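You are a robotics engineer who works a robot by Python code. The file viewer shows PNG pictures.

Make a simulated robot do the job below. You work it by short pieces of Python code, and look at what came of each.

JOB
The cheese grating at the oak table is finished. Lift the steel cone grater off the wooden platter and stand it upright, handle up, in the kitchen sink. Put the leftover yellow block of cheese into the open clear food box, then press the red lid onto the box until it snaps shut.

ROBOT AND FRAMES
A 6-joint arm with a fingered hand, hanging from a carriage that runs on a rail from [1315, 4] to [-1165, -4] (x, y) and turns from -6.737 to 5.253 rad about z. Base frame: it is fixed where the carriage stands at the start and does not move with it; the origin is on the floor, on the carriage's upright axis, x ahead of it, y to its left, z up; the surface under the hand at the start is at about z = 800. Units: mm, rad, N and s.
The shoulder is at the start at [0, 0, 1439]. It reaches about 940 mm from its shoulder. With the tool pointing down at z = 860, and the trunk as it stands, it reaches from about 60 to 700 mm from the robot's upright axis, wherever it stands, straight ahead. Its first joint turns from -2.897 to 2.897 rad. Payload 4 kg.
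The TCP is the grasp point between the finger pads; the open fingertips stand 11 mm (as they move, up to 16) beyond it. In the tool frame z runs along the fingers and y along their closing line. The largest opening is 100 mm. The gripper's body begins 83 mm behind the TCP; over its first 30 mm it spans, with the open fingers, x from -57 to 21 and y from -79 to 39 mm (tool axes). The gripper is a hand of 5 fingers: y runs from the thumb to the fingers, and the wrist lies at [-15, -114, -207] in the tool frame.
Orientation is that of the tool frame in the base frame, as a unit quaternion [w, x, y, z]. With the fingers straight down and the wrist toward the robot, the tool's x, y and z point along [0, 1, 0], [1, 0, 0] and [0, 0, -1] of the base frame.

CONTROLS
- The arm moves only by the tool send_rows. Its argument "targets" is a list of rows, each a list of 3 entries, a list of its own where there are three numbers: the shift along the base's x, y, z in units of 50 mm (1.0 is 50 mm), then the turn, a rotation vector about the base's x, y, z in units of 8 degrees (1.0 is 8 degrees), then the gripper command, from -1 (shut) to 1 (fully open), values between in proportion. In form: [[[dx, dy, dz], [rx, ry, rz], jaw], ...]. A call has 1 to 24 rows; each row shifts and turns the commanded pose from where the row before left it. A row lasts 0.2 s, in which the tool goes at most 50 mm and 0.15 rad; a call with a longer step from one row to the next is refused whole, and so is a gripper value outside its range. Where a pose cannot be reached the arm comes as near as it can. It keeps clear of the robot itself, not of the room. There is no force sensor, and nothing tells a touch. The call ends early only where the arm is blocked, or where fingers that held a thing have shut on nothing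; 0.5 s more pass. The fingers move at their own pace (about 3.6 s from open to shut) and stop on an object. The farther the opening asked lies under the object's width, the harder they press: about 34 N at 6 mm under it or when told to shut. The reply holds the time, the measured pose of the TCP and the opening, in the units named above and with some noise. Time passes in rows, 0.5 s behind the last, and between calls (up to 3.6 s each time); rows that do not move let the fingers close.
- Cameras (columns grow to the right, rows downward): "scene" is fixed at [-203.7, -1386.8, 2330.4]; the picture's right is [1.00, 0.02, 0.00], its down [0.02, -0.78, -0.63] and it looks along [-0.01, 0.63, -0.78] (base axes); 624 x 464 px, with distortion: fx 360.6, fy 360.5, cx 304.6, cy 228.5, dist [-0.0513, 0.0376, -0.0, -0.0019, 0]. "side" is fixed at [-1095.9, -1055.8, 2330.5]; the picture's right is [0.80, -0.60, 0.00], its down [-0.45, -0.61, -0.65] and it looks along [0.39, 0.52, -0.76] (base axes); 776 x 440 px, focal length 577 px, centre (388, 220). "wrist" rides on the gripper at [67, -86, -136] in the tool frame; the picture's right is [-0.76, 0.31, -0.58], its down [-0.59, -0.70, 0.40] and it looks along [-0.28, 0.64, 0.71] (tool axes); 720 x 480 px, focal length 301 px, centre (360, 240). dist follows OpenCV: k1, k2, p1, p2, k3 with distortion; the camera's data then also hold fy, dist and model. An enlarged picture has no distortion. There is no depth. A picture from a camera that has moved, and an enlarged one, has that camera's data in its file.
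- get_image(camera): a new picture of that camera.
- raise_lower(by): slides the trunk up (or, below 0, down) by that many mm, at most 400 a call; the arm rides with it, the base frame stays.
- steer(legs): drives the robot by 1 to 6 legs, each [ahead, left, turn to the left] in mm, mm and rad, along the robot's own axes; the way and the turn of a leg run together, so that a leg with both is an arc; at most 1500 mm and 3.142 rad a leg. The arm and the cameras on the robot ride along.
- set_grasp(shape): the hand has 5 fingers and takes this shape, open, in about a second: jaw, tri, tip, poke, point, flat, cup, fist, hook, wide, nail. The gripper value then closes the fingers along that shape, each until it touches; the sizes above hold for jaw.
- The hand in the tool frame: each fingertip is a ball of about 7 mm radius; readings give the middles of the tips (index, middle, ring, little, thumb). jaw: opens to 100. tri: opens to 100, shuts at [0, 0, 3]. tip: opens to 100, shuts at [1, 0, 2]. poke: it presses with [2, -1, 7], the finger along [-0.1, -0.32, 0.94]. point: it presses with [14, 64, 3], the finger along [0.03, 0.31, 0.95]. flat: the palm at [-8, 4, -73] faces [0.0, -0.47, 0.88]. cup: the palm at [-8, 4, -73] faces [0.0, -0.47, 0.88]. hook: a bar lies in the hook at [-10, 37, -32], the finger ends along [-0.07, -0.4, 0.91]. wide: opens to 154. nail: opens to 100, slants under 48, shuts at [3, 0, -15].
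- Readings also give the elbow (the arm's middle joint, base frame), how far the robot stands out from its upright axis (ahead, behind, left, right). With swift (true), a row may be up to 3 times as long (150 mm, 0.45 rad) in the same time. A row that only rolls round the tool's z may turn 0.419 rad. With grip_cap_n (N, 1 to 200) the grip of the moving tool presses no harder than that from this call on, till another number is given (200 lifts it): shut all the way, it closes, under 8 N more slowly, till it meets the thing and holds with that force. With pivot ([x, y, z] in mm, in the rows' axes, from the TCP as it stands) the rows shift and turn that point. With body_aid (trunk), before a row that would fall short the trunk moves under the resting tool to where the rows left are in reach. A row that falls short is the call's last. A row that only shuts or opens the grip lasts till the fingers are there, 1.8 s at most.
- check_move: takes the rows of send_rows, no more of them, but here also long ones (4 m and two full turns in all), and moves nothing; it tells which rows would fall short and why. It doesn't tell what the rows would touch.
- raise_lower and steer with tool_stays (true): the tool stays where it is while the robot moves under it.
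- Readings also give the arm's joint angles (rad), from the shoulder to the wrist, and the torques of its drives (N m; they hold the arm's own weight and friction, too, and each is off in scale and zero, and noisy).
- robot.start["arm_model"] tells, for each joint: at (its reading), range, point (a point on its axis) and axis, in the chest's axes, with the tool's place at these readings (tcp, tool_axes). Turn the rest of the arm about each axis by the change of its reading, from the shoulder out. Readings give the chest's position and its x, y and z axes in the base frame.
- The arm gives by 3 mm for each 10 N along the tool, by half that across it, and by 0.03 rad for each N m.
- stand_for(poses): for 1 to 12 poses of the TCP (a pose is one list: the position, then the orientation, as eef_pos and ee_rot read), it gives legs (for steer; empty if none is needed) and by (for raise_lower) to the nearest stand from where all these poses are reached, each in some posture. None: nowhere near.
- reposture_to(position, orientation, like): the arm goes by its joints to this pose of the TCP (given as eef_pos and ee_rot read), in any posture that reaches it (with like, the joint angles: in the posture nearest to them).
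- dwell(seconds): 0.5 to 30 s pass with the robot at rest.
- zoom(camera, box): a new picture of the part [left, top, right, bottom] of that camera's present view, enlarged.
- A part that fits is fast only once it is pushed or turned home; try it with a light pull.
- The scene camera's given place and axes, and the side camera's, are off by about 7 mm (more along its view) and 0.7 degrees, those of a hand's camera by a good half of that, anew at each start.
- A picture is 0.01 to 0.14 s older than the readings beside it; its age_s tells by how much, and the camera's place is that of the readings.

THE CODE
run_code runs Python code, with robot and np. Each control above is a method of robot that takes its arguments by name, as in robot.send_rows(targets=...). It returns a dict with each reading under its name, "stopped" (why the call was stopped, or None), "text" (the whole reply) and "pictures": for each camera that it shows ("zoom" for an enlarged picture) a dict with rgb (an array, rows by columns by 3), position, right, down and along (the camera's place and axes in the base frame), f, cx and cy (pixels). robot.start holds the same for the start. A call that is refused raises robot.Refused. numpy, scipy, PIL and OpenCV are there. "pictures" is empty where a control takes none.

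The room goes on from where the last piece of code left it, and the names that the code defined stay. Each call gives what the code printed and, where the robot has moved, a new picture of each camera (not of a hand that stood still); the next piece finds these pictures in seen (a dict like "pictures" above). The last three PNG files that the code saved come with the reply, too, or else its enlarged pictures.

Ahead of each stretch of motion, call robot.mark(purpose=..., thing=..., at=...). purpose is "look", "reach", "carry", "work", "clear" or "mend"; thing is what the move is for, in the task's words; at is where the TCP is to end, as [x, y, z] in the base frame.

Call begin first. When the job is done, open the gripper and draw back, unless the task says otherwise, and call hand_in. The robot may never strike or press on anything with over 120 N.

Request:
begin()

```text
The code runs in /workdir/runs/start0.
time_s: 0.0
eef_pos: [465.9, -91.7, 1154.7]
ee_rot: [0.0, 0.707, 0.708, 0.0]
grip_width: 99.8
shape: jaw
fingertips: [[6.3, 55.5, 0.6], [-11.0, 56.6, 4.2], [-27.5, 56.6, 0.5], [-42.6, 53.1, -21.3], [-0.4, -57.8, 2.9]]
joint angles: [0.223, 0.361, 0.0, 2.232, 0.34, -1.983, -0.494]
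joint torques: [-2.22, 12.46, -0.04, 3.9, -0.24, 0.64, 0.04]
elbow: [160.3, -35.9, 1104.9]
trunk travel left (down, up): [-392.0, 208.0]
robot x, y, heading: [-0.1, -0.2, 0.002]
stands out: [537.0, 94.0, 94.0, 159.0]
chest position: [-0.5, 0.1, 1438.0]
chest axes: [[1.0, 0.0, 0.0], [0.0, 1.0, 0.0], [0.0, 0.0, 1.0]]
at 0 s; pictures: scene, wrist, side
```

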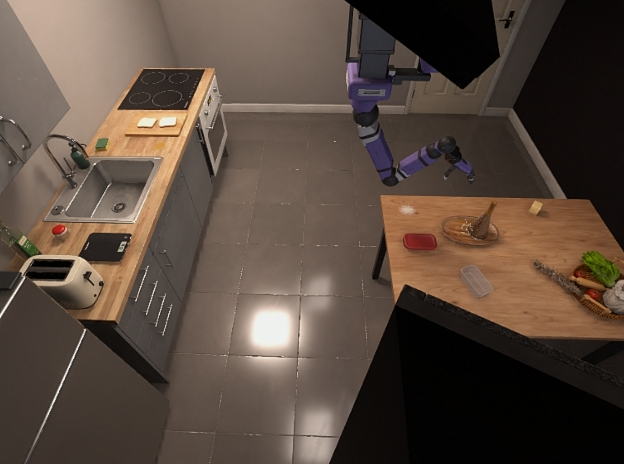

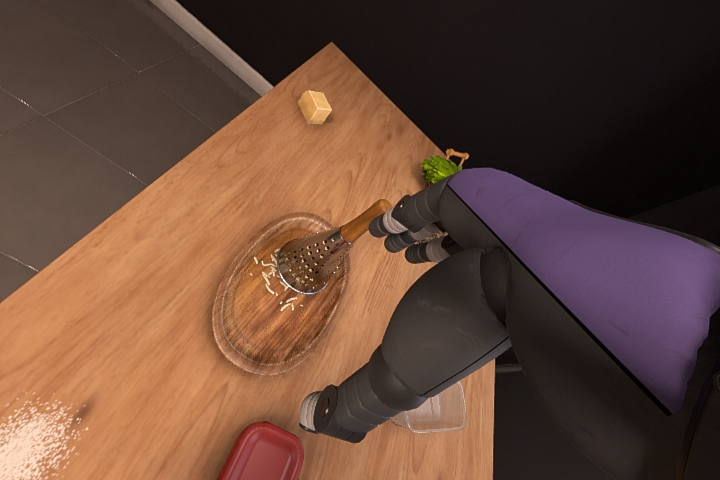

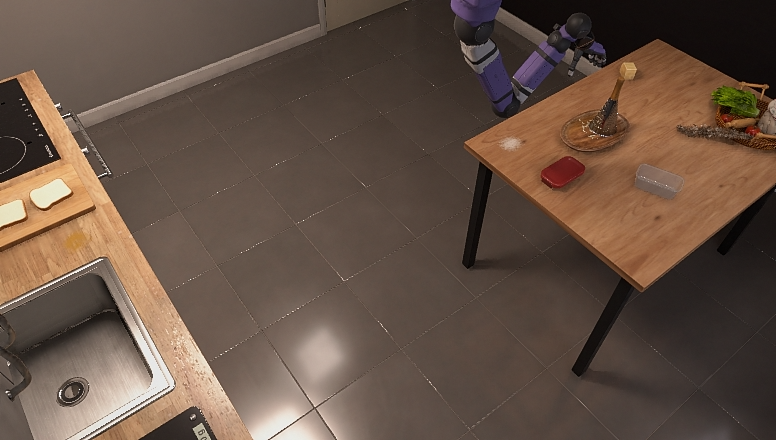

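```python
import json
s=robot.start
for k,v in s.items():
    if k!='pictures': print(k, v)
for c,p in s['pictures'].items():
    print(c,{k:v for k,v in p.items() if k!='rgb'})
print([m for m in dir(robot) if not m.startswith('_')])
z1=robot.zoom(camera='scene',box=[390,185,560,311])
z2=robot.zoom(camera='side',box=[520,50,700,210])
z3=robot.zoom(camera='wrist',box=[200,180,420,380])
for z in (z1,z2,z3): print({k:(v if k!='rgb' else v.shape) for k,v in z['pictures']['zoom'].items()})
```

```text
stopped None
text time_s: 0.0
eef_pos: [465.9, -91.7, 1154.7]
ee_rot: [0.0, 0.707, 0.708, 0.0]
grip_width: 99.8
shape: jaw
fingertips: [[6.3, 55.5, 0.6], [-11.0, 56.6, 4.2], [-27.5, 56.6, 0.5], [-42.6, 53.1, -21.3], [-0.4, -57.8, 2.9]]
joint angles: [0.223, 0.361, 0.0, 2.232, 0.34, -1.983, -0.494]
joint torques: [-2.22, 12.46, -0.04, 3.9, -0.24, 0.64, 0.04]
elbow: [160.3, -35.9, 1104.9]
trunk travel left (down, up): [-392.0, 208.0]
robot x, y, heading: [-0.1, -0.2, 0.002]
stands out: [537.0, 94.0, 94.0, 159.0]
chest position: [-0.5, 0.1, 1438.0]
chest axes: [[1.0, 0.0, 0.0], [0.0, 1.0, 0.0], [0.0, 0.0, 1.0]]
time_s 0.0
eef_pos [465.9, -91.7, 1154.7]
ee_rot [0.0, 0.707, 0.708, 0.0]
grip_width 99.8
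shape jaw
fingertips [[6.3, 55.5, 0.6], [-11.0, 56.6, 4.2], [-27.5, 56.6, 0.5], [-42.6, 53.1, -21.3], [-0.4, -57.8, 2.9]]
joint angles [0.223, 0.361, 0.0, 2.232, 0.34, -1.983, -0.494]
joint torques [-2.22, 12.46, -0.04, 3.9, -0.24, 0.64, 0.04]
elbow [160.3, -35.9, 1104.9]
trunk travel left (down, up) [-392.0, 208.0]
robot x, y, heading [-0.1, -0.2, 0.002]
stands out [537.0, 94.0, 94.0, 159.0]
chest position [-0.5, 0.1, 1438.0]
chest axes [[1.0, 0.0, 0.0], [0.0, 1.0, 0.0], [0.0, 0.0, 1.0]]
arm_model {'at': [0.22393, 0.36216, 0.0, 2.23315, 0.33999, -1.98287, -0.49323], 'range': [[-2.86234, 2.86234], [-1.15192, 2.16421], [0.0, 0.0], [0.03491, 2.56563], [-1.46608, 1.46608], [-2.00713, 2.00713], [-3.00197, 3.00197]], 'point': [[0.0, 0.0, 102.8], [0.0, 0.0, 0.0], [38.5, -8.8, -104.1], [162.4, -37.0, -333.8], [320.1, -72.9, -139.9], [351.7, -106.8, -77.0], [393.8, -106.8, -132.9]], 'axis': [[0.0, 0.0, -1.0], [-0.222, -0.975, 0.0], [0.0, 0.0, 0.0], [-0.222, -0.975, 0.0], [0.8331, -0.1897, -0.5196], [-0.3782, -0.8808, -0.2849], [0.6017, 0.0, -0.7987]], 'slides': [False, False, False, False, False, False, False], 'tcp': [465.9, -91.8, -283.9], 'tool_axes': [[0.0, 1.0, 0.0], [1.0, 0.0, -0.0001], [-0.0001, 0.0, -1.0]]}
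scene {'position': array([ -203.7, -1386.8,  2330.4]), 'right': array([0.9998, 0.0203, 0.    ]), 'down': array([ 0.0158, -0.776 , -0.6306]), 'along': array([-0.0128,  0.6304, -0.7761]), 'f': 360.6, 'cx': 304.6, 'cy': 228.5, 'fy': 360.5, 'dist': array([-0.0513,  0.0376, -0.    , -0.0019,  0.    ]), 'model': 'radial', 'age_s': 0.087}
wrist {'position': array([ 378.9,  -25.6, 1291.5]), 'right': array([ 0.3063, -0.7574,  0.5766]), 'down': array([-0.7041, -0.588 , -0.3981]), 'along': array([ 0.6406, -0.2841, -0.7134]), 'f': 300.6, 'cx': 360.0, 'cy': 240.0, 'age_s': 0.037}
side {'position': array([-1095.9, -1055.8,  2330.5]), 'right': array([ 0.8024, -0.5968,  0.    ]), 'down': array([-0.4517, -0.6073, -0.6536]), 'along': array([ 0.39  ,  0.5244, -0.7569]), 'f': 576.8, 'cx': 388.0, 'cy': 220.0, 'age_s': 0.08}
['Refused', 'start']
{'position': array([ -203.7, -1386.8,  2330.4]), 'right': array([0.9998, 0.0203, 0.    ]), 'down': array([ 0.0158, -0.776 , -0.6306]), 'along': array([-0.0128,  0.6304, -0.7761]), 'f': 1284.5, 'cx': -305.7, 'cy': 158.3, 'age_s': 0.087, 'rgb': (458, 624, 3)}
{'position': array([-1095.9, -1055.8,  2330.5]), 'right': array([ 0.8024, -0.5968,  0.    ]), 'down': array([-0.4517, -0.6073, -0.6536]), 'along': array([ 0.39  ,  0.5244, -0.7569]), 'f': 1586.2, 'cx': -222.5, 'cy': 467.5, 'age_s': 0.08, 'rgb': (440, 776, 3)}
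{'position': array([ 378.9,  -25.6, 1291.5]), 'right': array([ 0.3063, -0.7574,  0.5766]), 'down': array([-0.7041, -0.588 , -0.3981]), 'along': array([ 0.6406, -0.2841, -0.7134]), 'f': 721.4, 'cx': 480.0, 'cy': 144.0, 'age_s': 0.037, 'rgb': (480, 720, 3)}
at 0 s; pictures: 002_zoom.png, 003_zoom.png, 004_zoom.png
```

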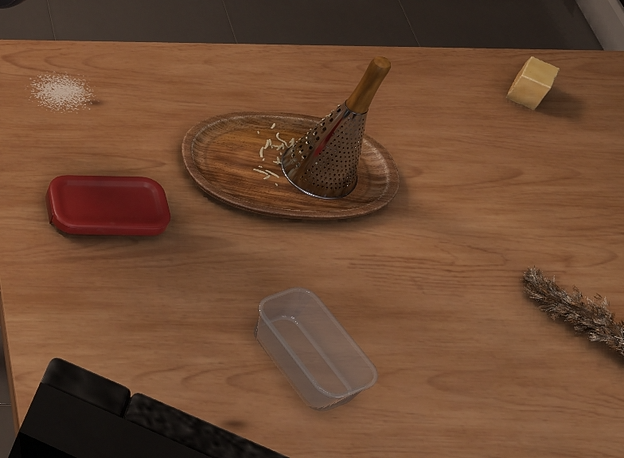

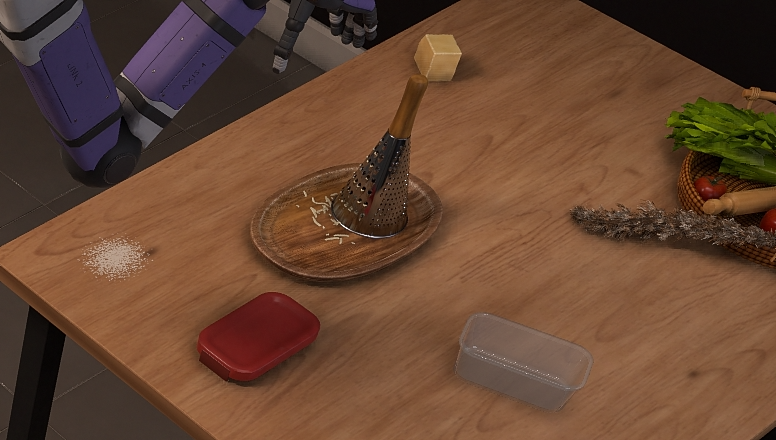

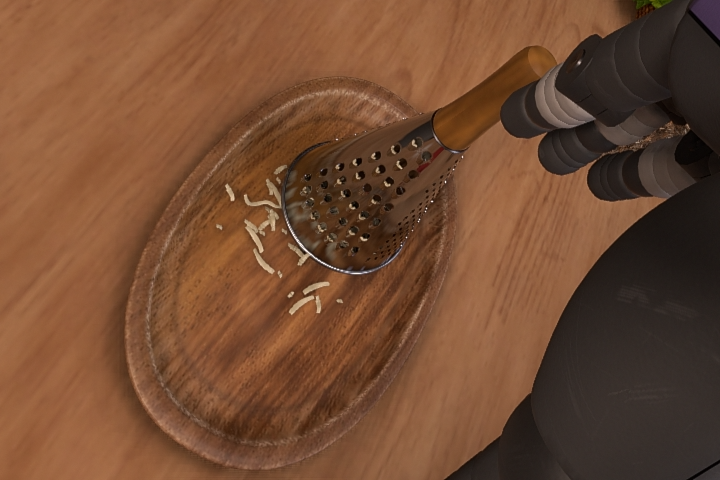

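```python
import cv2
from PIL import Image, ImageDraw
from scipy.spatial.transform import Rotation as Rot
from scipy.optimize import least_squares
np.set_printoptions(precision=3,suppress=True,linewidth=150)
def ray(p,u,v):
    if 'dist' in p and p['dist'] is not None:
        K=np.array([[p['f'],0,p['cx']],[0,p.get('fy',p['f']),p['cy']],[0,0,1]])
        x,y=cv2.undistortPoints(np.array([[[u,v]]],float),K,np.array(p['dist']))[0,0]
    else: x=(u-p['cx'])/p['f']; y=(v-p['cy'])/p['f']
    d=p['along']+x*p['right']+y*p['down']
    return np.array(p['position'],float), d/np.linalg.norm(d)
def proj(p,P):
    P=np.atleast_2d(np.array(P,float))-p['position']
    x=P@p['right']/(P@p['along']); y=P@p['down']/(P@p['along'])
    if 'dist' in p and p['dist'] is not None:
        k1,k2,p1,p2,k3=p['dist']; r2=x*x+y*y; f=1+k1*r2+k2*r2**2+k3*r2**3
        x,y=x*f+2*p1*x*y+p2*(r2+2*x*x), y*f+p1*(r2+2*y*y)+2*p2*x*y
    return np.c_[p['cx']+p['f']*x,p['cy']+p.get('fy',p['f'])*y]
def onz(p,u,v,z):
    o,d=ray(p,u,v); return o+d*(z-o[2])/d[2]
def tri(*obs):
    A=np.zeros((3,3));b=np.zeros(3);rs=[]
    for p,u,v in obs:
        o,d=ray(p,u,v);M=np.eye(3)-np.outer(d,d);A+=M;b+=M@o;rs.append((o,M))
    X=np.linalg.solve(A,b)
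    return X,[round(float(np.linalg.norm(M@(X-o))),1) for o,M in rs]
def zm(cam,box): return robot.zoom(camera=cam,box=list(box))['pictures']['zoom']
def save(p,name,sc=1,pts=None):
    im=Image.fromarray(p['rgb']).resize((int(p['rgb'].shape[1]*sc),int(p['rgb'].shape[0]*sc)),Image.LANCZOS)
    if pts is not None:
        d=ImageDraw.Draw(im)
        for u,v in proj(p,pts):
            u=(u+.5)*sc-.5;v=(v+.5)*sc-.5
            d.ellipse([u-1.2,v-1.2,u+1.2,v+1.2],fill=(0,255,0))
    im.save(name)
S0=robot.start['pictures']
Z1,Z2,Z3=[z['pictures']['zoom'] for z in (z1,z2,z3)]
lidS=zm('side',[520,140,610,205])
boxS=zm('side',[615,150,705,215])
sinkC=zm('scene',[30,120,190,240])
for z in (lidS,boxS,sinkC): print(z['f'],z['cx'],z['cy'])
```

```text
3904.5 -810.2 541.5
3904.5 -1453.2 473.8
1357.2 1051.6 414.5
at 0 s; pictures: 005_zoom.png, 006_zoom.png, 007_zoom.png
```

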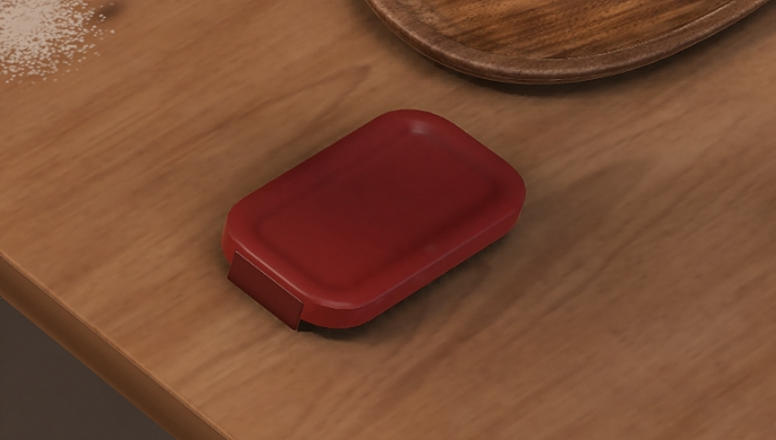

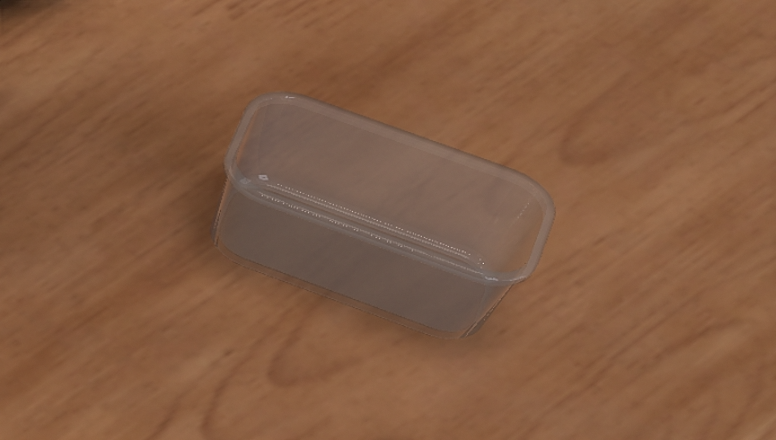

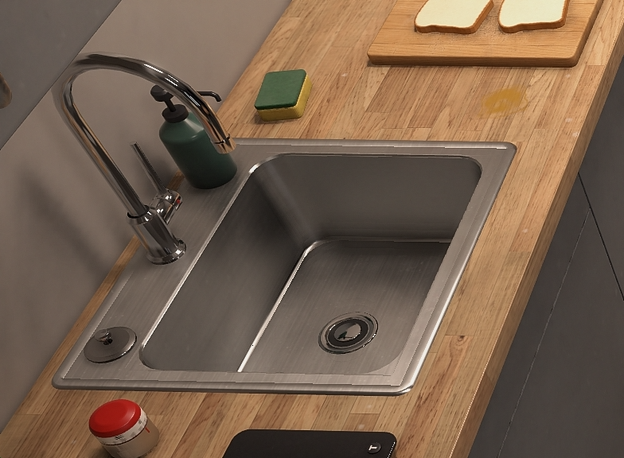

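```python
lidC=zm('scene',[385,215,455,267])
boxC=zm('scene',[440,255,510,307])
sinkS=zm('side',[0,240,260,440])
```

```text
at 0 s; pictures: 008_zoom.png, 009_zoom.png, 010_zoom.png
```

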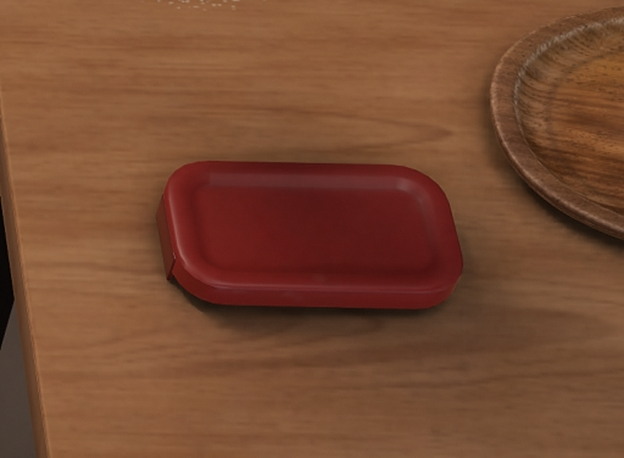

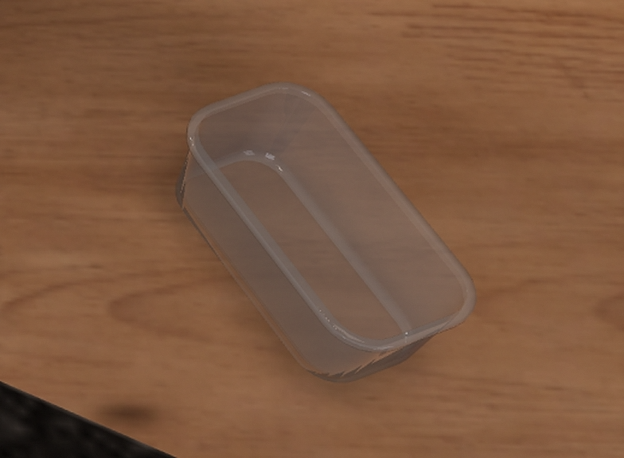

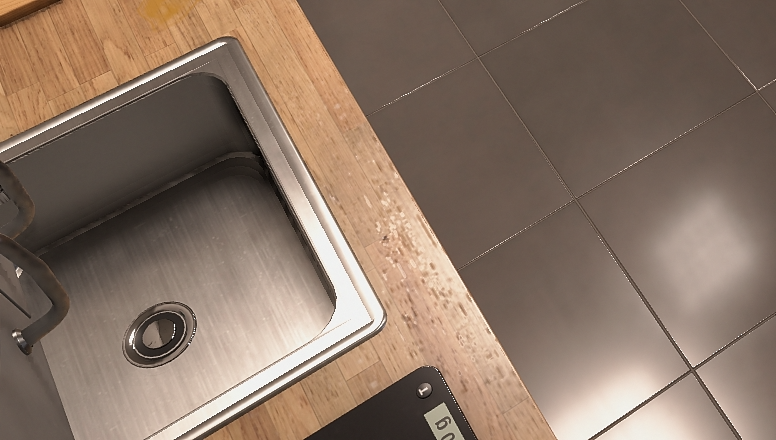

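```python
chC=zm('scene',[505,185,567,231])
chS=zm('side',[585,35,675,100])
chW=zm('wrist',[255,35,375,135])
```

```text
at 0 s; pictures: 011_zoom.png, 012_zoom.png, 013_zoom.png
```

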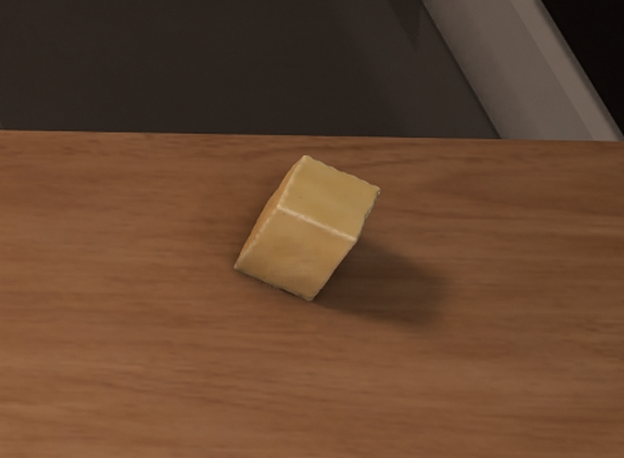

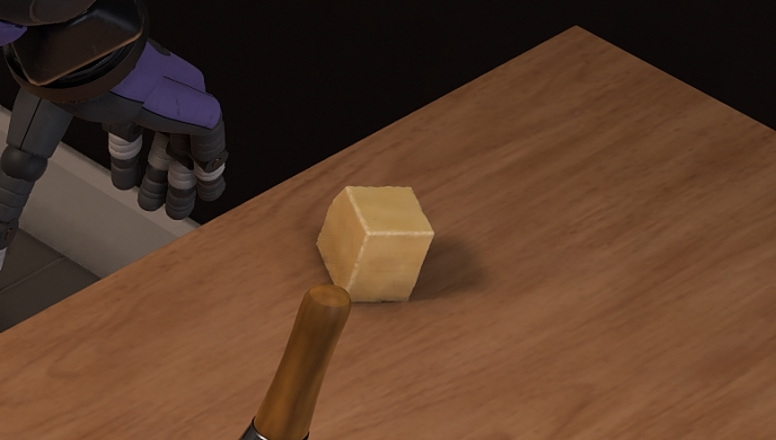

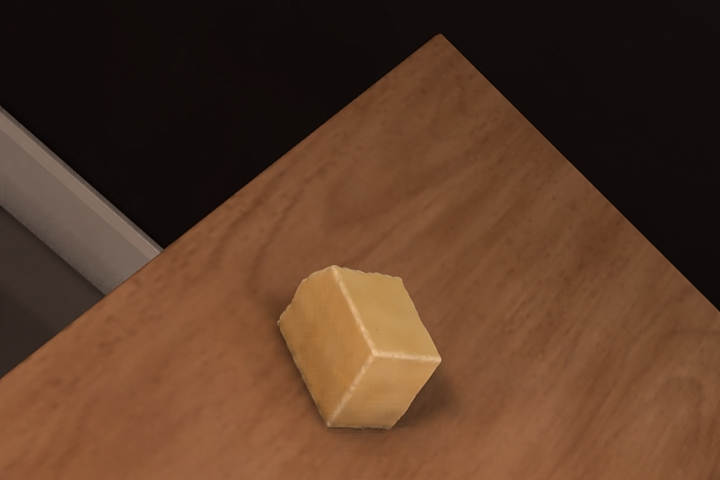

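```python
grC=zm('scene',[440,195,515,250])
grS=zm('side',[555,65,665,160])
lbW=zm('wrist',[200,330,500,480])
```

```text
at 0 s; pictures: 014_zoom.png, 015_zoom.png, 016_zoom.png
```

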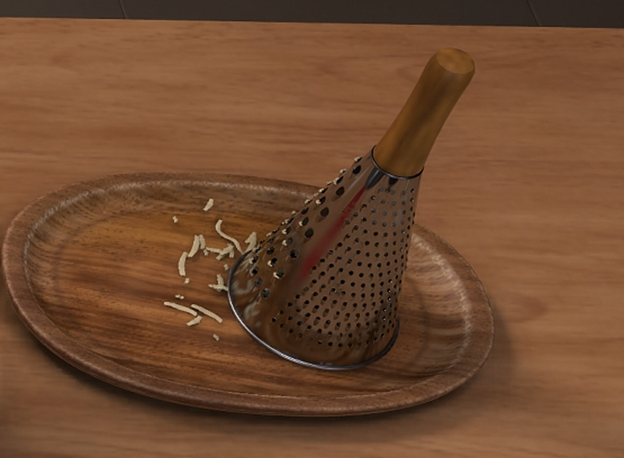

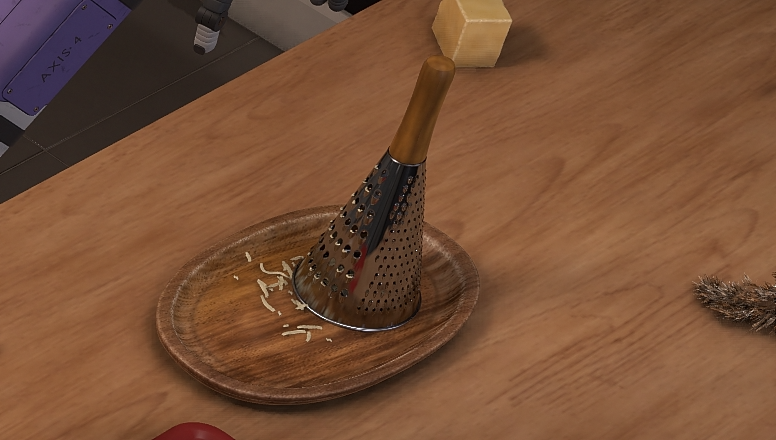

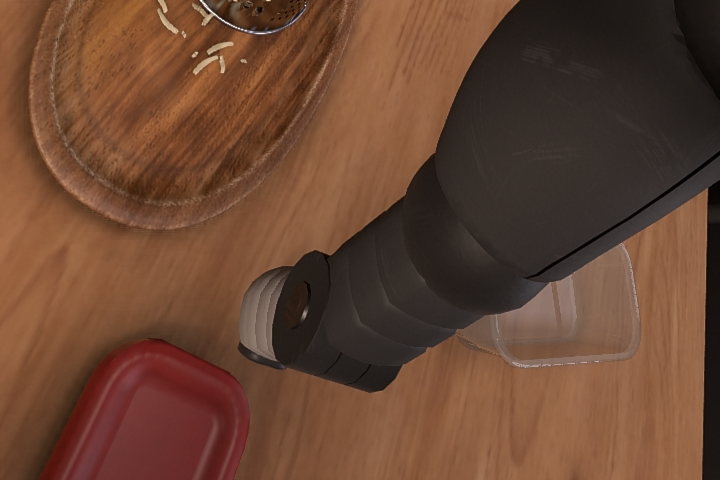

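```python
hC=zm('scene',[425,135,495,187])
hS=zm('side',[540,10,640,85])
hW=zm('wrist',[280,170,480,460])
```

```text
at 0 s; pictures: 017_zoom.png, 018_zoom.png, 019_zoom.png
```

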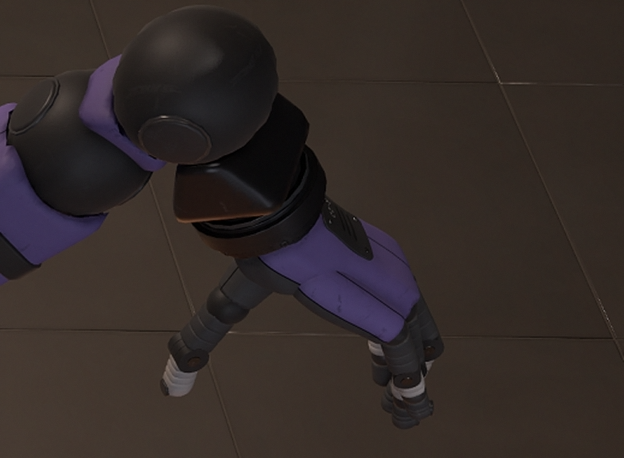

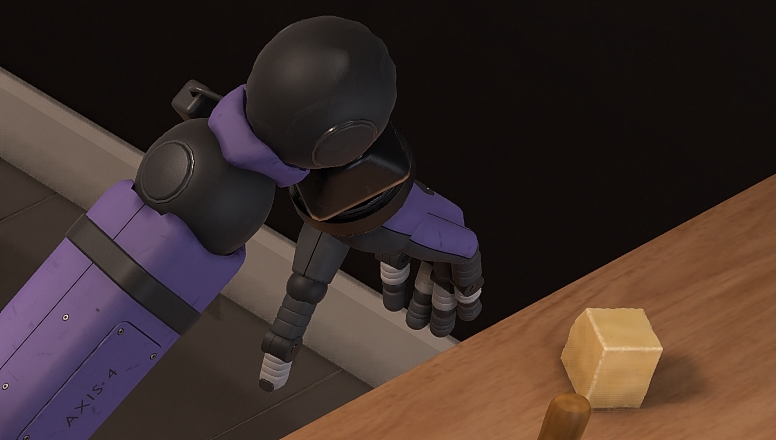

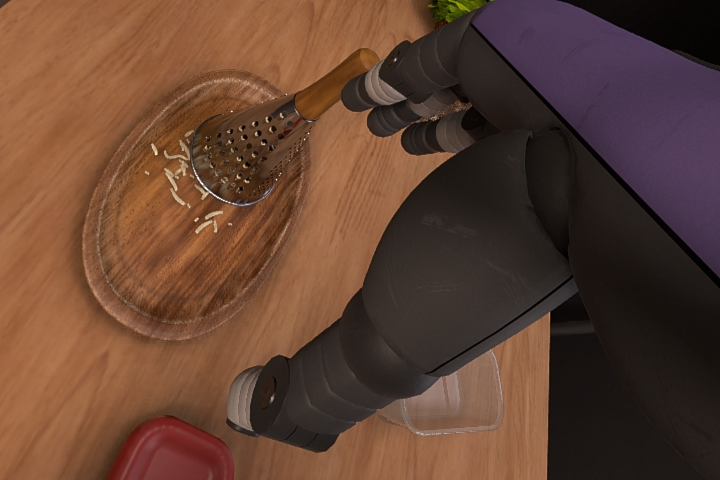

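```python
tC=zm('scene',[360,170,624,366])
tS=zm('side',[440,20,776,300])
print(tri((chC,306,156),(chS,348,187),(chW,334,266)))
print(tri((chC,356,239),(chS,433,234),(chW,440,359)))
print(tri((chC,311,300),(chS,409,300),(chW,391,428)))
print(tri((grC,216,337),(grS,329,340),(Z3,339,301)))
print(tri((grC,175,219),(grS,236,277),(Z3,219,227)))
print(tri((grC,455,61),(grS,440,63)))
print(tri((sinkC,348,332),(sinkS,160,334)))
print(tri((sinkC,514,145),(sinkS,234,39)))
print(tri((sinkC,409,392),(sinkS,384,324)))
```

```text
(array([1120.674,   93.777,  811.369]), [11.8, 21.7, 12.7])
(array([1115.158,   20.658,  817.608]), [14.1, 22.9, 13.1])
(array([1115.338,   20.304,  763.776]), [14.6, 22.7, 13.9])
(array([ 628.711, -164.933,  796.403]), [25.3, 18.5, 17.2])
(array([628.728, -60.19 , 794.383]), [25.4, 18.6, 18.5])
(array([766.819, -83.34 , 978.846]), [5.2, 5.2])
(array([-1419.987,   134.637,   643.679]), [2.8, 2.8])
(array([-1154.569,   404.055,   827.817]), [1.1, 1.1])
(array([-1154.978,  -151.705,   833.149]), [3.3, 3.3])
at 0 s; pictures: 020_zoom.png, 021_zoom.png
```

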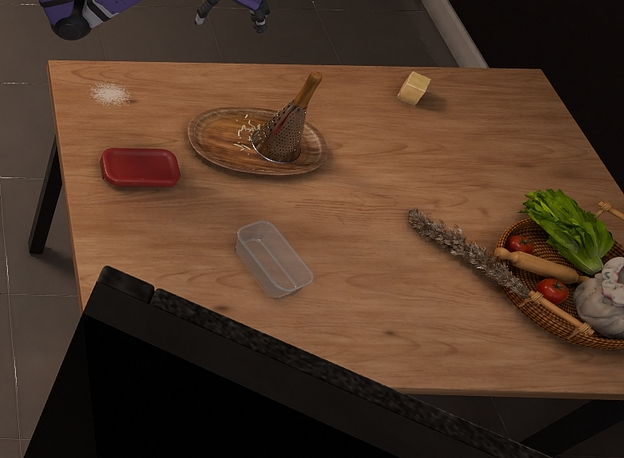

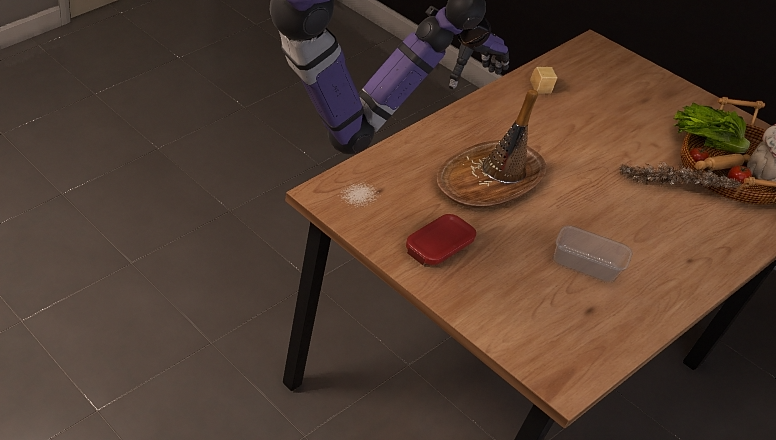

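```python
def Rq(q): return Rot.from_quat([q[1],q[2],q[3],q[0]])
def qR(R): 
    q=R.as_quat(); return [float(q[3]),float(q[0]),float(q[1]),float(q[2])]
def tips(r): return Rq(r['ee_rot']).apply(np.array(r['fingertips']))+np.array(r['eef_pos'])
T0=tips(robot.start)
save(hC,'a.png',1.5,T0);save(hS,'b.png',1.5,T0);save(hW,'c.png',1.5,T0)
for p in (hC,hS,hW): print(proj(p,T0))
for (p,u,v) in [(sinkS,575,198),(sinkS,693,370),(sinkS,479,57),(sinkS,757,90),(tS,98,410),(tS,134,262),(tS,22,320),(tS,212,343)]:
    X=onz(p,u,v,0); print(X, proj(S0['scene'],X))
```

```text
[[309.2   355.882]
 [317.013 382.144]
 [327.063 397.853]
 [341.654 387.37 ]
 [105.517 364.578]]
[[400.608 313.537]
 [422.871 331.503]
 [446.395 339.147]
 [473.126 321.596]
 [280.341 389.173]]
[[350.183  90.544]
 [375.668 116.596]
 [408.834 135.459]
 [470.497 143.257]
 [250.154 384.808]]
[-758.366  370.734    0.   ] [[240.642 240.442]]
[-757.024  -90.609    0.   ] [[232.577 290.631]]
[-758.35   823.312    0.   ] [[247.361 199.964]]
[-302.403  371.133    0.   ] [[296.814 241.328]]
[-300.606  369.886    0.   ] [[297.031 241.454]]
[159.682 825.967   0.   ] [[350.53  201.292]]
[-301.469  829.375    0.   ] [[298.664 200.208]]
[151.338 368.044   0.   ] [[352.91  242.526]]
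at 0 s; pictures: a.png, b.png, c.png
```

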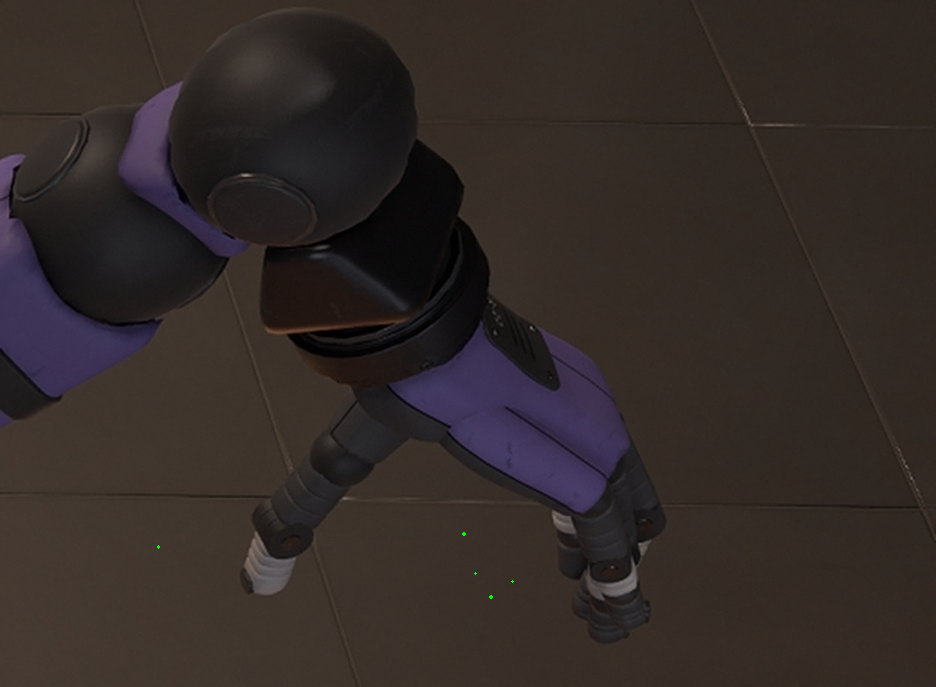

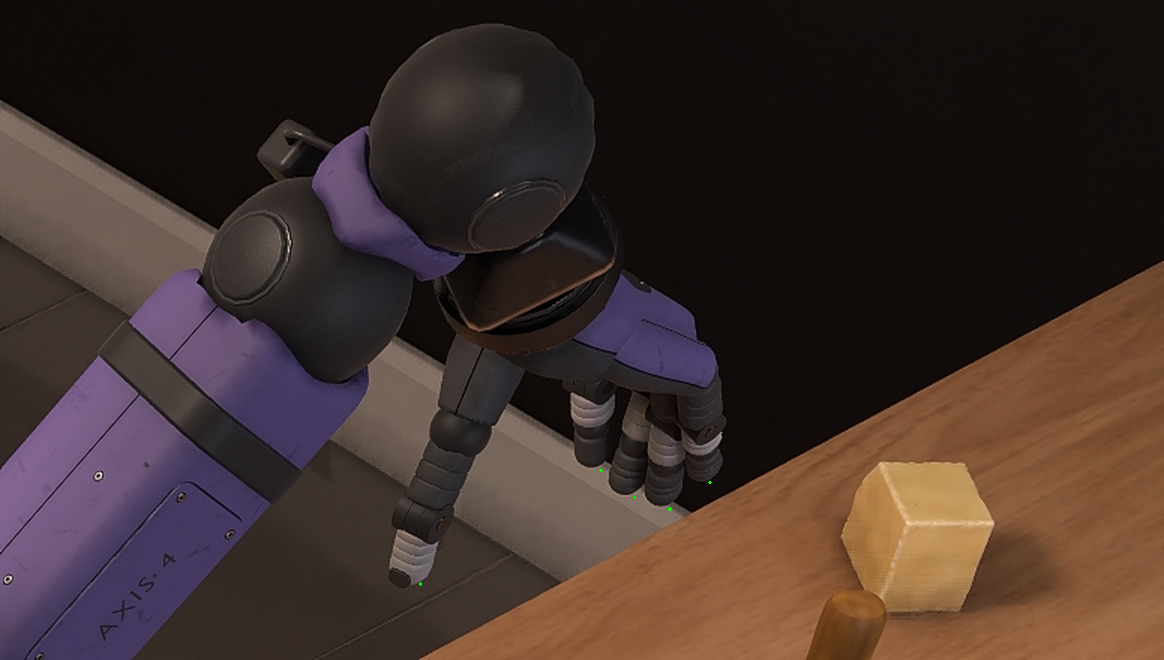

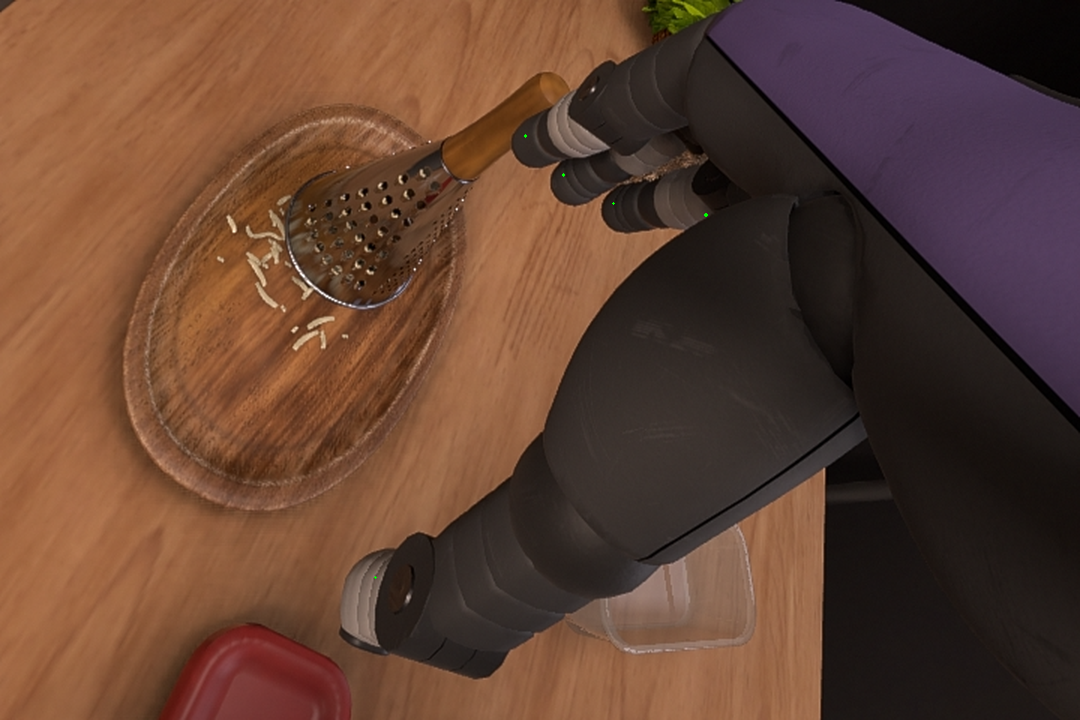

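```python
fC=zm('scene',[200,150,400,300])
fC2=zm('scene',[200,230,400,380])
fS=zm('side',[150,120,600,400])
```

```text
at 0 s; pictures: 022_zoom.png, 023_zoom.png, 024_zoom.png
```

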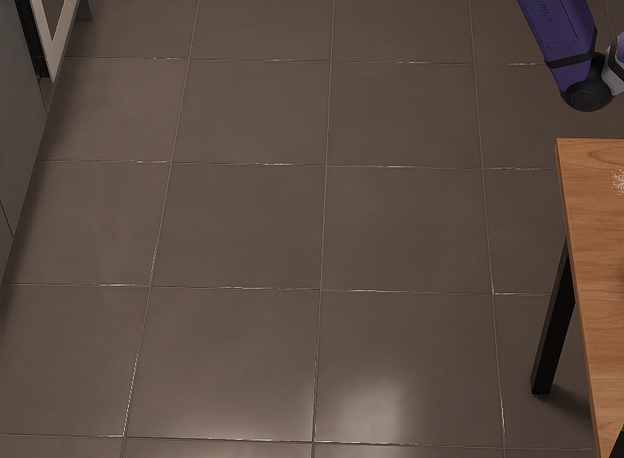

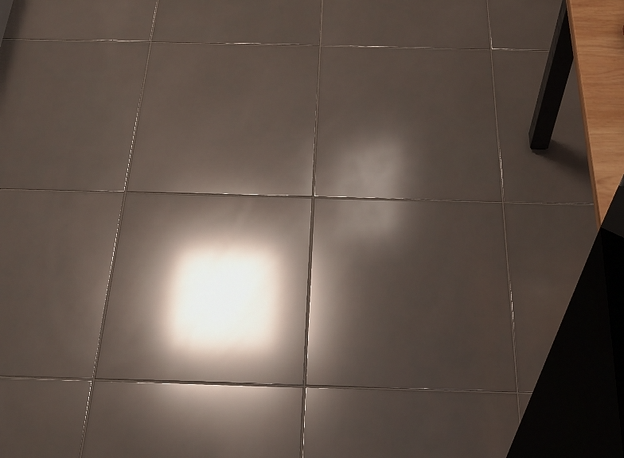

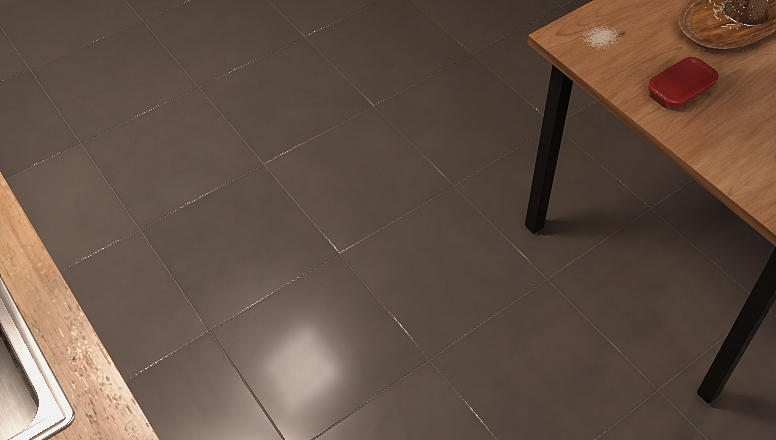

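```python
def camname(p):
    if abs(p['position'][1]+1386.8)<1: return 'scene'
    if abs(p['position'][1]+1055.8)<1: return 'side'
    return 'wrist'
CAL={c:np.zeros(6) for c in ('scene','side','wrist')}
def cor(p,cal=None):
    c=(cal or CAL)[camname(p)]
    M=np.c_[p['right'],p['down'],p['along']]
    M2=M@Rot.from_rotvec(c[:3]).as_matrix()
    q=dict(p); q['position']=np.array(p['position'])+M@c[3:]; q['right'],q['down'],q['along']=M2.T
    return q
BASEF={'scene':360.6,'side':576.8,'wrist':300.6}
PTS={ # name:(obs, constraint)
'chA':([(chC,306,156),(chS,348,187),(chW,334,266)],None),
'chB':([(chC,380,189),(chS,411,188),(chW,401,279)],None),
'chC':([(chC,356,239),(chS,433,234),(chW,440,359)],None),
'chD':([(chC,279,207),(chS,369,233),(chW,375,353)],None),
'chC_':([(chC,311,300),(chS,409,300),(chW,391,428)],'T'),
'chD_':([(chC,235,267),(chW,329,426)],'T'),
'chA_':([(chS,317,243),(chW,279,321)],'T'),
'sh1':([(grC,216,337),(grS,329,340),(Z3,339,301)],None),
'sh2':([(grC,175,219),(grS,236,277),(Z3,219,227)],None),
'sh3':([(grC,209,205),(grS,248,257),(Z3,230,193)],None),
'htop':([(grC,455,61),(grS,440,63)],None),
'tc1':([(tC,541,69),(chS,577,26),(chW,440,34)],'T'),
'tc2':([(fC,557,139),(fS,528,37)],'T'),
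'knot':([(boxC,125,412),(Z2,693,373)],'T'),
'knot2':([(Z1,98,102),(Z2,152,250),(S0['wrist'],83,411)],'T'),
'drain':([(sinkC,348,332),(sinkS,160,334)],None),
'sk1':([(sinkC,514,145),(sinkS,234,39)],None),
'sk2':([(sinkC,409,392),(sinkS,384,324)],None),
'btn':([(sinkC,374,447),(sinkS,424,389)],None),
}
for i,(a,b) in enumerate([((sinkS,575,198),(149,286)),((sinkS,693,370),(125,436)),((sinkS,479,57),(171,162)),((fS,340,252),(321,289)),((fS,265,163),(326,166)),((fS,373,105),(483,168)),((fS,452,185),(493,293)),((fS,428,361),(314,442)),((fS,547,279),(505,448)),((fS,80,142),(188,59)),((fS,201,87),(330,61)),((fS,305,36),(475,63))]):
    PTS['f%d'%i]=([a,(fC,)+b],'F')
KNOWN=[(hC,172,384,T0[4],2),(hC,382,375,T0[0],2),(hC,402,418,T0[2],2),(hS,270,380,T0[4],2),(hS,394,301,T0[0],2),(hS,418,319,T0[1],2),(hS,442,326,T0[2],2),(hS,468,310,T0[3],2),
(hW,356,96,T0[0],1.5),(hW,382,122,T0[1],1.5),(hW,416,140,T0[2],1.5)]
def BA(verbose=True):
    global CAL,XP,ZT
    names=list(PTS)
    x0=np.r_[CAL['scene'],CAL['side'],CAL['wrist'],780,np.concatenate([tri(*[(cor(p),u,v) for p,u,v in PTS[n][0]])[0] for n in names])]
    def res(x,pr=False):
        cal={'scene':x[0:6],'side':x[6:12],'wrist':x[12:18]}; zt=x[18]; r=[]
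        for c,k in (('scene',1),('side',1),('wrist',.55)):
            r+=list(cal[c][:3]/(0.0122*k))+list(cal[c][3:]/(np.array([6,6,10])*k))
        cache={}
        def C(p):
            if id(p) not in cache: cache[id(p)]=cor(p,cal)
            return cache[id(p)]
        for i,n in enumerate(names):
            X=x[19+3*i:22+3*i]; e=[]
            for p,u,v in PTS[n][0]:
                sg=max(0.8,0.25*p['f']/BASEF[camname(p)])
                if camname(p)=='wrist': sg=max(sg,0.003*p['f'])
                e+=list((proj(C(p),X)[0]-[u,v])/sg)
            r+=e
            if PTS[n][1]=='T': r.append((X[2]-zt)/1.)
            if PTS[n][1]=='F': r.append((X[2])/2.)
            if pr: print(n,X.round(1),np.round(e,1))
        for p,u,v,X,sg in KNOWN:
            q=C(p); d=np.linalg.norm(X-q['position'])
            e=(proj(q,X)[0]-[u,v])/(sg*p['f']/d); r+=list(e)
            if pr: print('known',camname(p),e.round(1))
        return np.array(r)
    sol=least_squares(res,x0,loss='soft_l1',f_scale=2,x_scale='jac')
    x=sol.x; res(x,verbose)
    CAL={'scene':x[0:6],'side':x[6:12],'wrist':x[12:18]}; ZT=x[18]
    XP={n:x[19+3*i:22+3*i] for i,n in enumerate(names)}
    cov=np.linalg.inv(sol.jac.T@sol.jac)
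    print(CAL,ZT,np.sqrt(cov[18,18]))
BA()
```

```text
chA [1048.8   71.5  852.8] [-0.1  0.1  0.1 -0.2 -0.2  0.1]
chB [1080.9   46.1  853. ] [-0.2  0.1  0.3 -0.1 -0.3 -0.1]
chC [1053.     6.8  851.5] [-0.3  0.5  0.2 -0.4 -0.3 -0.1]
chD [1018.8   30.9  852.3] [-0.1  0.   0.1  0.  -0.1 -0.2]
chC_ [1051.5    5.   802.2] [-0.2  0.1 -0.  -0.3  0.5  0. ]
chD_ [1017.1   29.4  802.4] [-0.1  0.1 -0.  -0.2]
chA_ [1053.8   81.2  802.4] [ 0.1 -0.2 -0.3  0.4]
sh1 [ 608.4 -163.1  807.6] [ 0.   0.2 -0.2 -0.1  0.2 -0. ]
sh2 [604.4 -62.4 810.8] [-0.  -0.1  0.2  0.1 -0.1 -0. ]
sh3 [626.8 -54.7 817.1] [-0.3 -0.1  0.4  0.  -0.3 -0.1]
htop [ 678.5 -134.1 1043.6] [ 0.1 -0.2  0.   0.2]
tc1 [1414.6  141.   802. ] [-0.9  0.1  0.3 -0.9  0.5  0.4]
tc2 [173.7 132.8 801.9] [-1.3 -0.1  1.6 -1.4]
knot [ 700.2 -554.8  803.9] [212.4   0.3 -81.3   2.8]
knot2 [370.3   1.7 802.2] [-0.9 -0.6  0.5  0.   0.1 -0.2]
drain [-1397.1    51.1   740.3] [ 0.1 -0.1  0.   0.1]
sk1 [-1147.8   304.3   915.1] [-0.3  1.3 -0.2 -0.9]
sk2 [-1150.4  -204.6   899.6] [-0.2  0.7 -0.1 -0.5]
btn [-1144.6  -322.5   929.4] [ 0.2 -0.5  0.1  0.4]
f0 [-756.5  353.5    0.4] [-0.2  1.1  1.  -0.9]
f1 [-753.3 -101.7   -0.1] [-0.1 -1.  -0.5  1.2]
f2 [-755.9  804.2    0.4] [-0.5  0.2  0.7  0.3]
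f3 [-299.5  356.2    0.3] [-0.4  0.6  0.5 -0.1]
f4 [-302.   804.5    0.5] [-0.6  1.3  0.9 -0.5]
f5 [150.7 811.5  -0.3] [ 0.6  0.3 -0.3 -0.6]
f6 [151.8 359.   -0.7] [ 1.3 -0.4 -0.8 -0.4]
f7 [-301.6 -100.2   -0.9] [ 1.  -1.4 -1.4  0.2]
f8 [153.9 -99.8  -0.5] [ 0.9 -0.1 -0.5 -0.4]
f9 [-760.6 1261.2    0.1] [ 0.1  1.4  0.4 -1.1]
f10 [-304.5 1257.7    0.9] [-1.9  0.5  1.6  0.6]
f11 [ 150.8 1265.2    0.1] [-0.1  0.3  0.2 -0.1]
known scene [ 1.2 -0.3]
known scene [0.3 0.2]
known scene [-0.3 -0. ]
known side [ 1.1 -0.8]
known side [-0.   0.4]
known side [-0.6  0.4]
known side [-0.8  0.6]
known side [-0.5  0.1]
known wrist [-0.  -0.3]
known wrist [-0.  -0.1]
known wrist [0.1 0.3]
{'scene': array([ 0.007, -0.017, -0.009, -1.683,  5.449,  6.531]), 'side': array([-0.003,  0.004, -0.002, -1.495,  2.165,  3.604]), 'wrist': array([ 0.   , -0.001,  0.001, -1.741, -2.138,  6.861])} 802.3659030253766 2.131042926754381
at 0 s; pictures: none, as the robot has not moved
```

```python
PTS['knot']=([(boxC,125,412),(tS,589,311)],'T')
BA(False)
print({k:v.round(1) for k,v in XP.items() if k[0]!='f'})
def ONZ(p,u,v,z): return onz(cor(p),u,v,z)
def TRI(*obs): return tri(*[(cor(p),u,v) for p,u,v in obs])
def circ(P):
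    P=np.array(P)[:,:2]; A=np.c_[2*P,np.ones(len(P))]; s=np.linalg.lstsq(A,(P**2).sum(1),rcond=None)[0]; return s[:2],np.sqrt(s[2]+s[:2]@s[:2])
for z in (808,812):
    print(z,circ([ONZ(grC,u,v,z) for u,v in [(229,288),(237,315),(262,343),(300,363),(340,369),(380,358),(398,330),(238,260)]]),
    circ([ONZ(grS,u,v,z) for u,v in [(293,280),(300,300),(330,322),(365,330),(400,325),(420,305)]]),
    circ([ONZ(Z3,u,v,z) for u,v in [(320,144),(292,165),(283,200),(295,238),(325,265),(360,273),(395,259)]]))
print('collar',TRI((grC,398,160),(grS,408,154),(Z3,452,128)))
print('top',TRI((grC,455,61),(grS,440,63)))
def ring(c,r,z,n=24): 
    a=np.linspace(0,2*np.pi,n,endpoint=False); return np.c_[c[0]+r*np.cos(a),c[1]+r*np.sin(a),np.full(n,z)]
G=XP['htop'][:2]
pts=np.r_[ring(G,13,1038,12),ring(G,17,960,12),ring(G,54,812)]
save(cor(grC),'a.png',1.5,pts);save(cor(grS),'b.png',1.5,pts);save(cor(Z3),'c.png',1.5,pts)
print('sink inner rim',[ONZ(sinkC,u,v,905).round() for u,v in [(270,155),(480,158),(400,372),(138,368)]])
print('sink inner rim',[ONZ(sinkS,u,v,905).round() for u,v in [(213,65),(343,315),(145,440),(5,162)]])
print('sink floor',[ONZ(sinkC,u,v,740).round() for u,v in [(312,240),(450,240),(240,370)]],[ONZ(sinkS,u,v,740).round() for u,v in [(255,155),(330,295),(45,255),(40,345),(75,438)]])
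print('spout',TRI((sinkC,227,146),(sinkS,22,345)),TRI((sinkC,227,146),(sinkS,10,230)))
print('tap base',ONZ(sinkC,167,252,905))
```

```text
{'scene': array([ 0.003, -0.017, -0.011, -1.087,  0.525,  5.399]), 'side': array([-0.006,  0.005, -0.006, -1.452, -1.167,  4.656]), 'wrist': array([ 0.002, -0.001, -0.002, -1.538, -1.788,  8.258])} 800.1568569702184 2.0520517862219636
{'chA': array([1049.1,   71.7,  852.4]), 'chB': array([1081.3,   46.4,  852.6]), 'chC': array([1053.5,    6.9,  851.3]), 'chD': array([1019.2,   30.9,  852. ]), 'chC_': array([1053.8,    6.1,  800.3]), 'chD_': array([1018.8,   30.4,  800.3]), 'chA_': array([1056.6,   82.3,  800.2]), 'sh1': array([ 609.3, -164. ,  807.7]), 'sh2': array([605.1, -63.4, 810.5]), 'sh3': array([627.5, -55.6, 816.8]), 'htop': array([ 678.5, -134.4, 1044.2]), 'tc1': array([1417.3,  143. ,  799.9]), 'tc2': array([174. , 131.2, 799.8]), 'knot': array([ 458.5, -561.4,  800.3]), 'knot2': array([371.3,   0.5, 800.3]), 'drain': array([-1394.9,    43.2,   740. ]), 'sk1': array([-1146.9,   297.3,   913.5]), 'sk2': array([-1148.4,  -210.7,   900.4]), 'btn': array([-1142.3,  -328.3,   930.6])}
808 (array([ 680.132, -134.208]), np.float64(54.277040059054066)) (array([ 680.484, -134.46 ]), np.float64(54.1070756495709)) (array([ 680.37, -136.02]), np.float64(54.34698451782023))
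812 (array([ 677.8  , -137.501]), np.float64(54.13400608376154)) (array([ 675.811, -136.874]), np.float64(53.96466406028257)) (array([ 677.895, -135.096]), np.float64(53.891658615149026))
collar (array([ 679.203, -135.359,  954.265]), [0.2, 0.5, 0.3])
top (array([ 678.76 , -134.28 , 1043.796]), [0.3, 0.3])
sink inner rim [array([-1541.,   274.,   905.]), array([-1199.,   277.,   905.]), array([-1170.,  -178.,   905.]), array([-1541.,  -183.,   905.])]
sink inner rim [array([-1186.,   277.,   905.]), array([-1183.,  -175.,   905.]), array([-1415.,  -185.,   905.]), array([-1451.,   282.,   905.])]
sink floor [array([-1535.,   251.,   740.]), array([-1300.,   258.,   740.]), array([-1534.,   -42.,   740.])] [array([-1201.,   237.,   740.]), array([-1196.,   -36.,   740.]), array([-1485.,   250.,   740.]), array([-1524.,   120.,   740.]), array([-1521.,   -31.,   740.])]
spout (array([-1408.745,   -62.051,  1119.225]), [79.8, 79.8]) (array([-1413.514,    25.877,  1107.511]), [20.1, 20.1])
tap base [-1605.845    47.464   905.   ]
at 0 s; pictures: a.png, b.png, c.png
```

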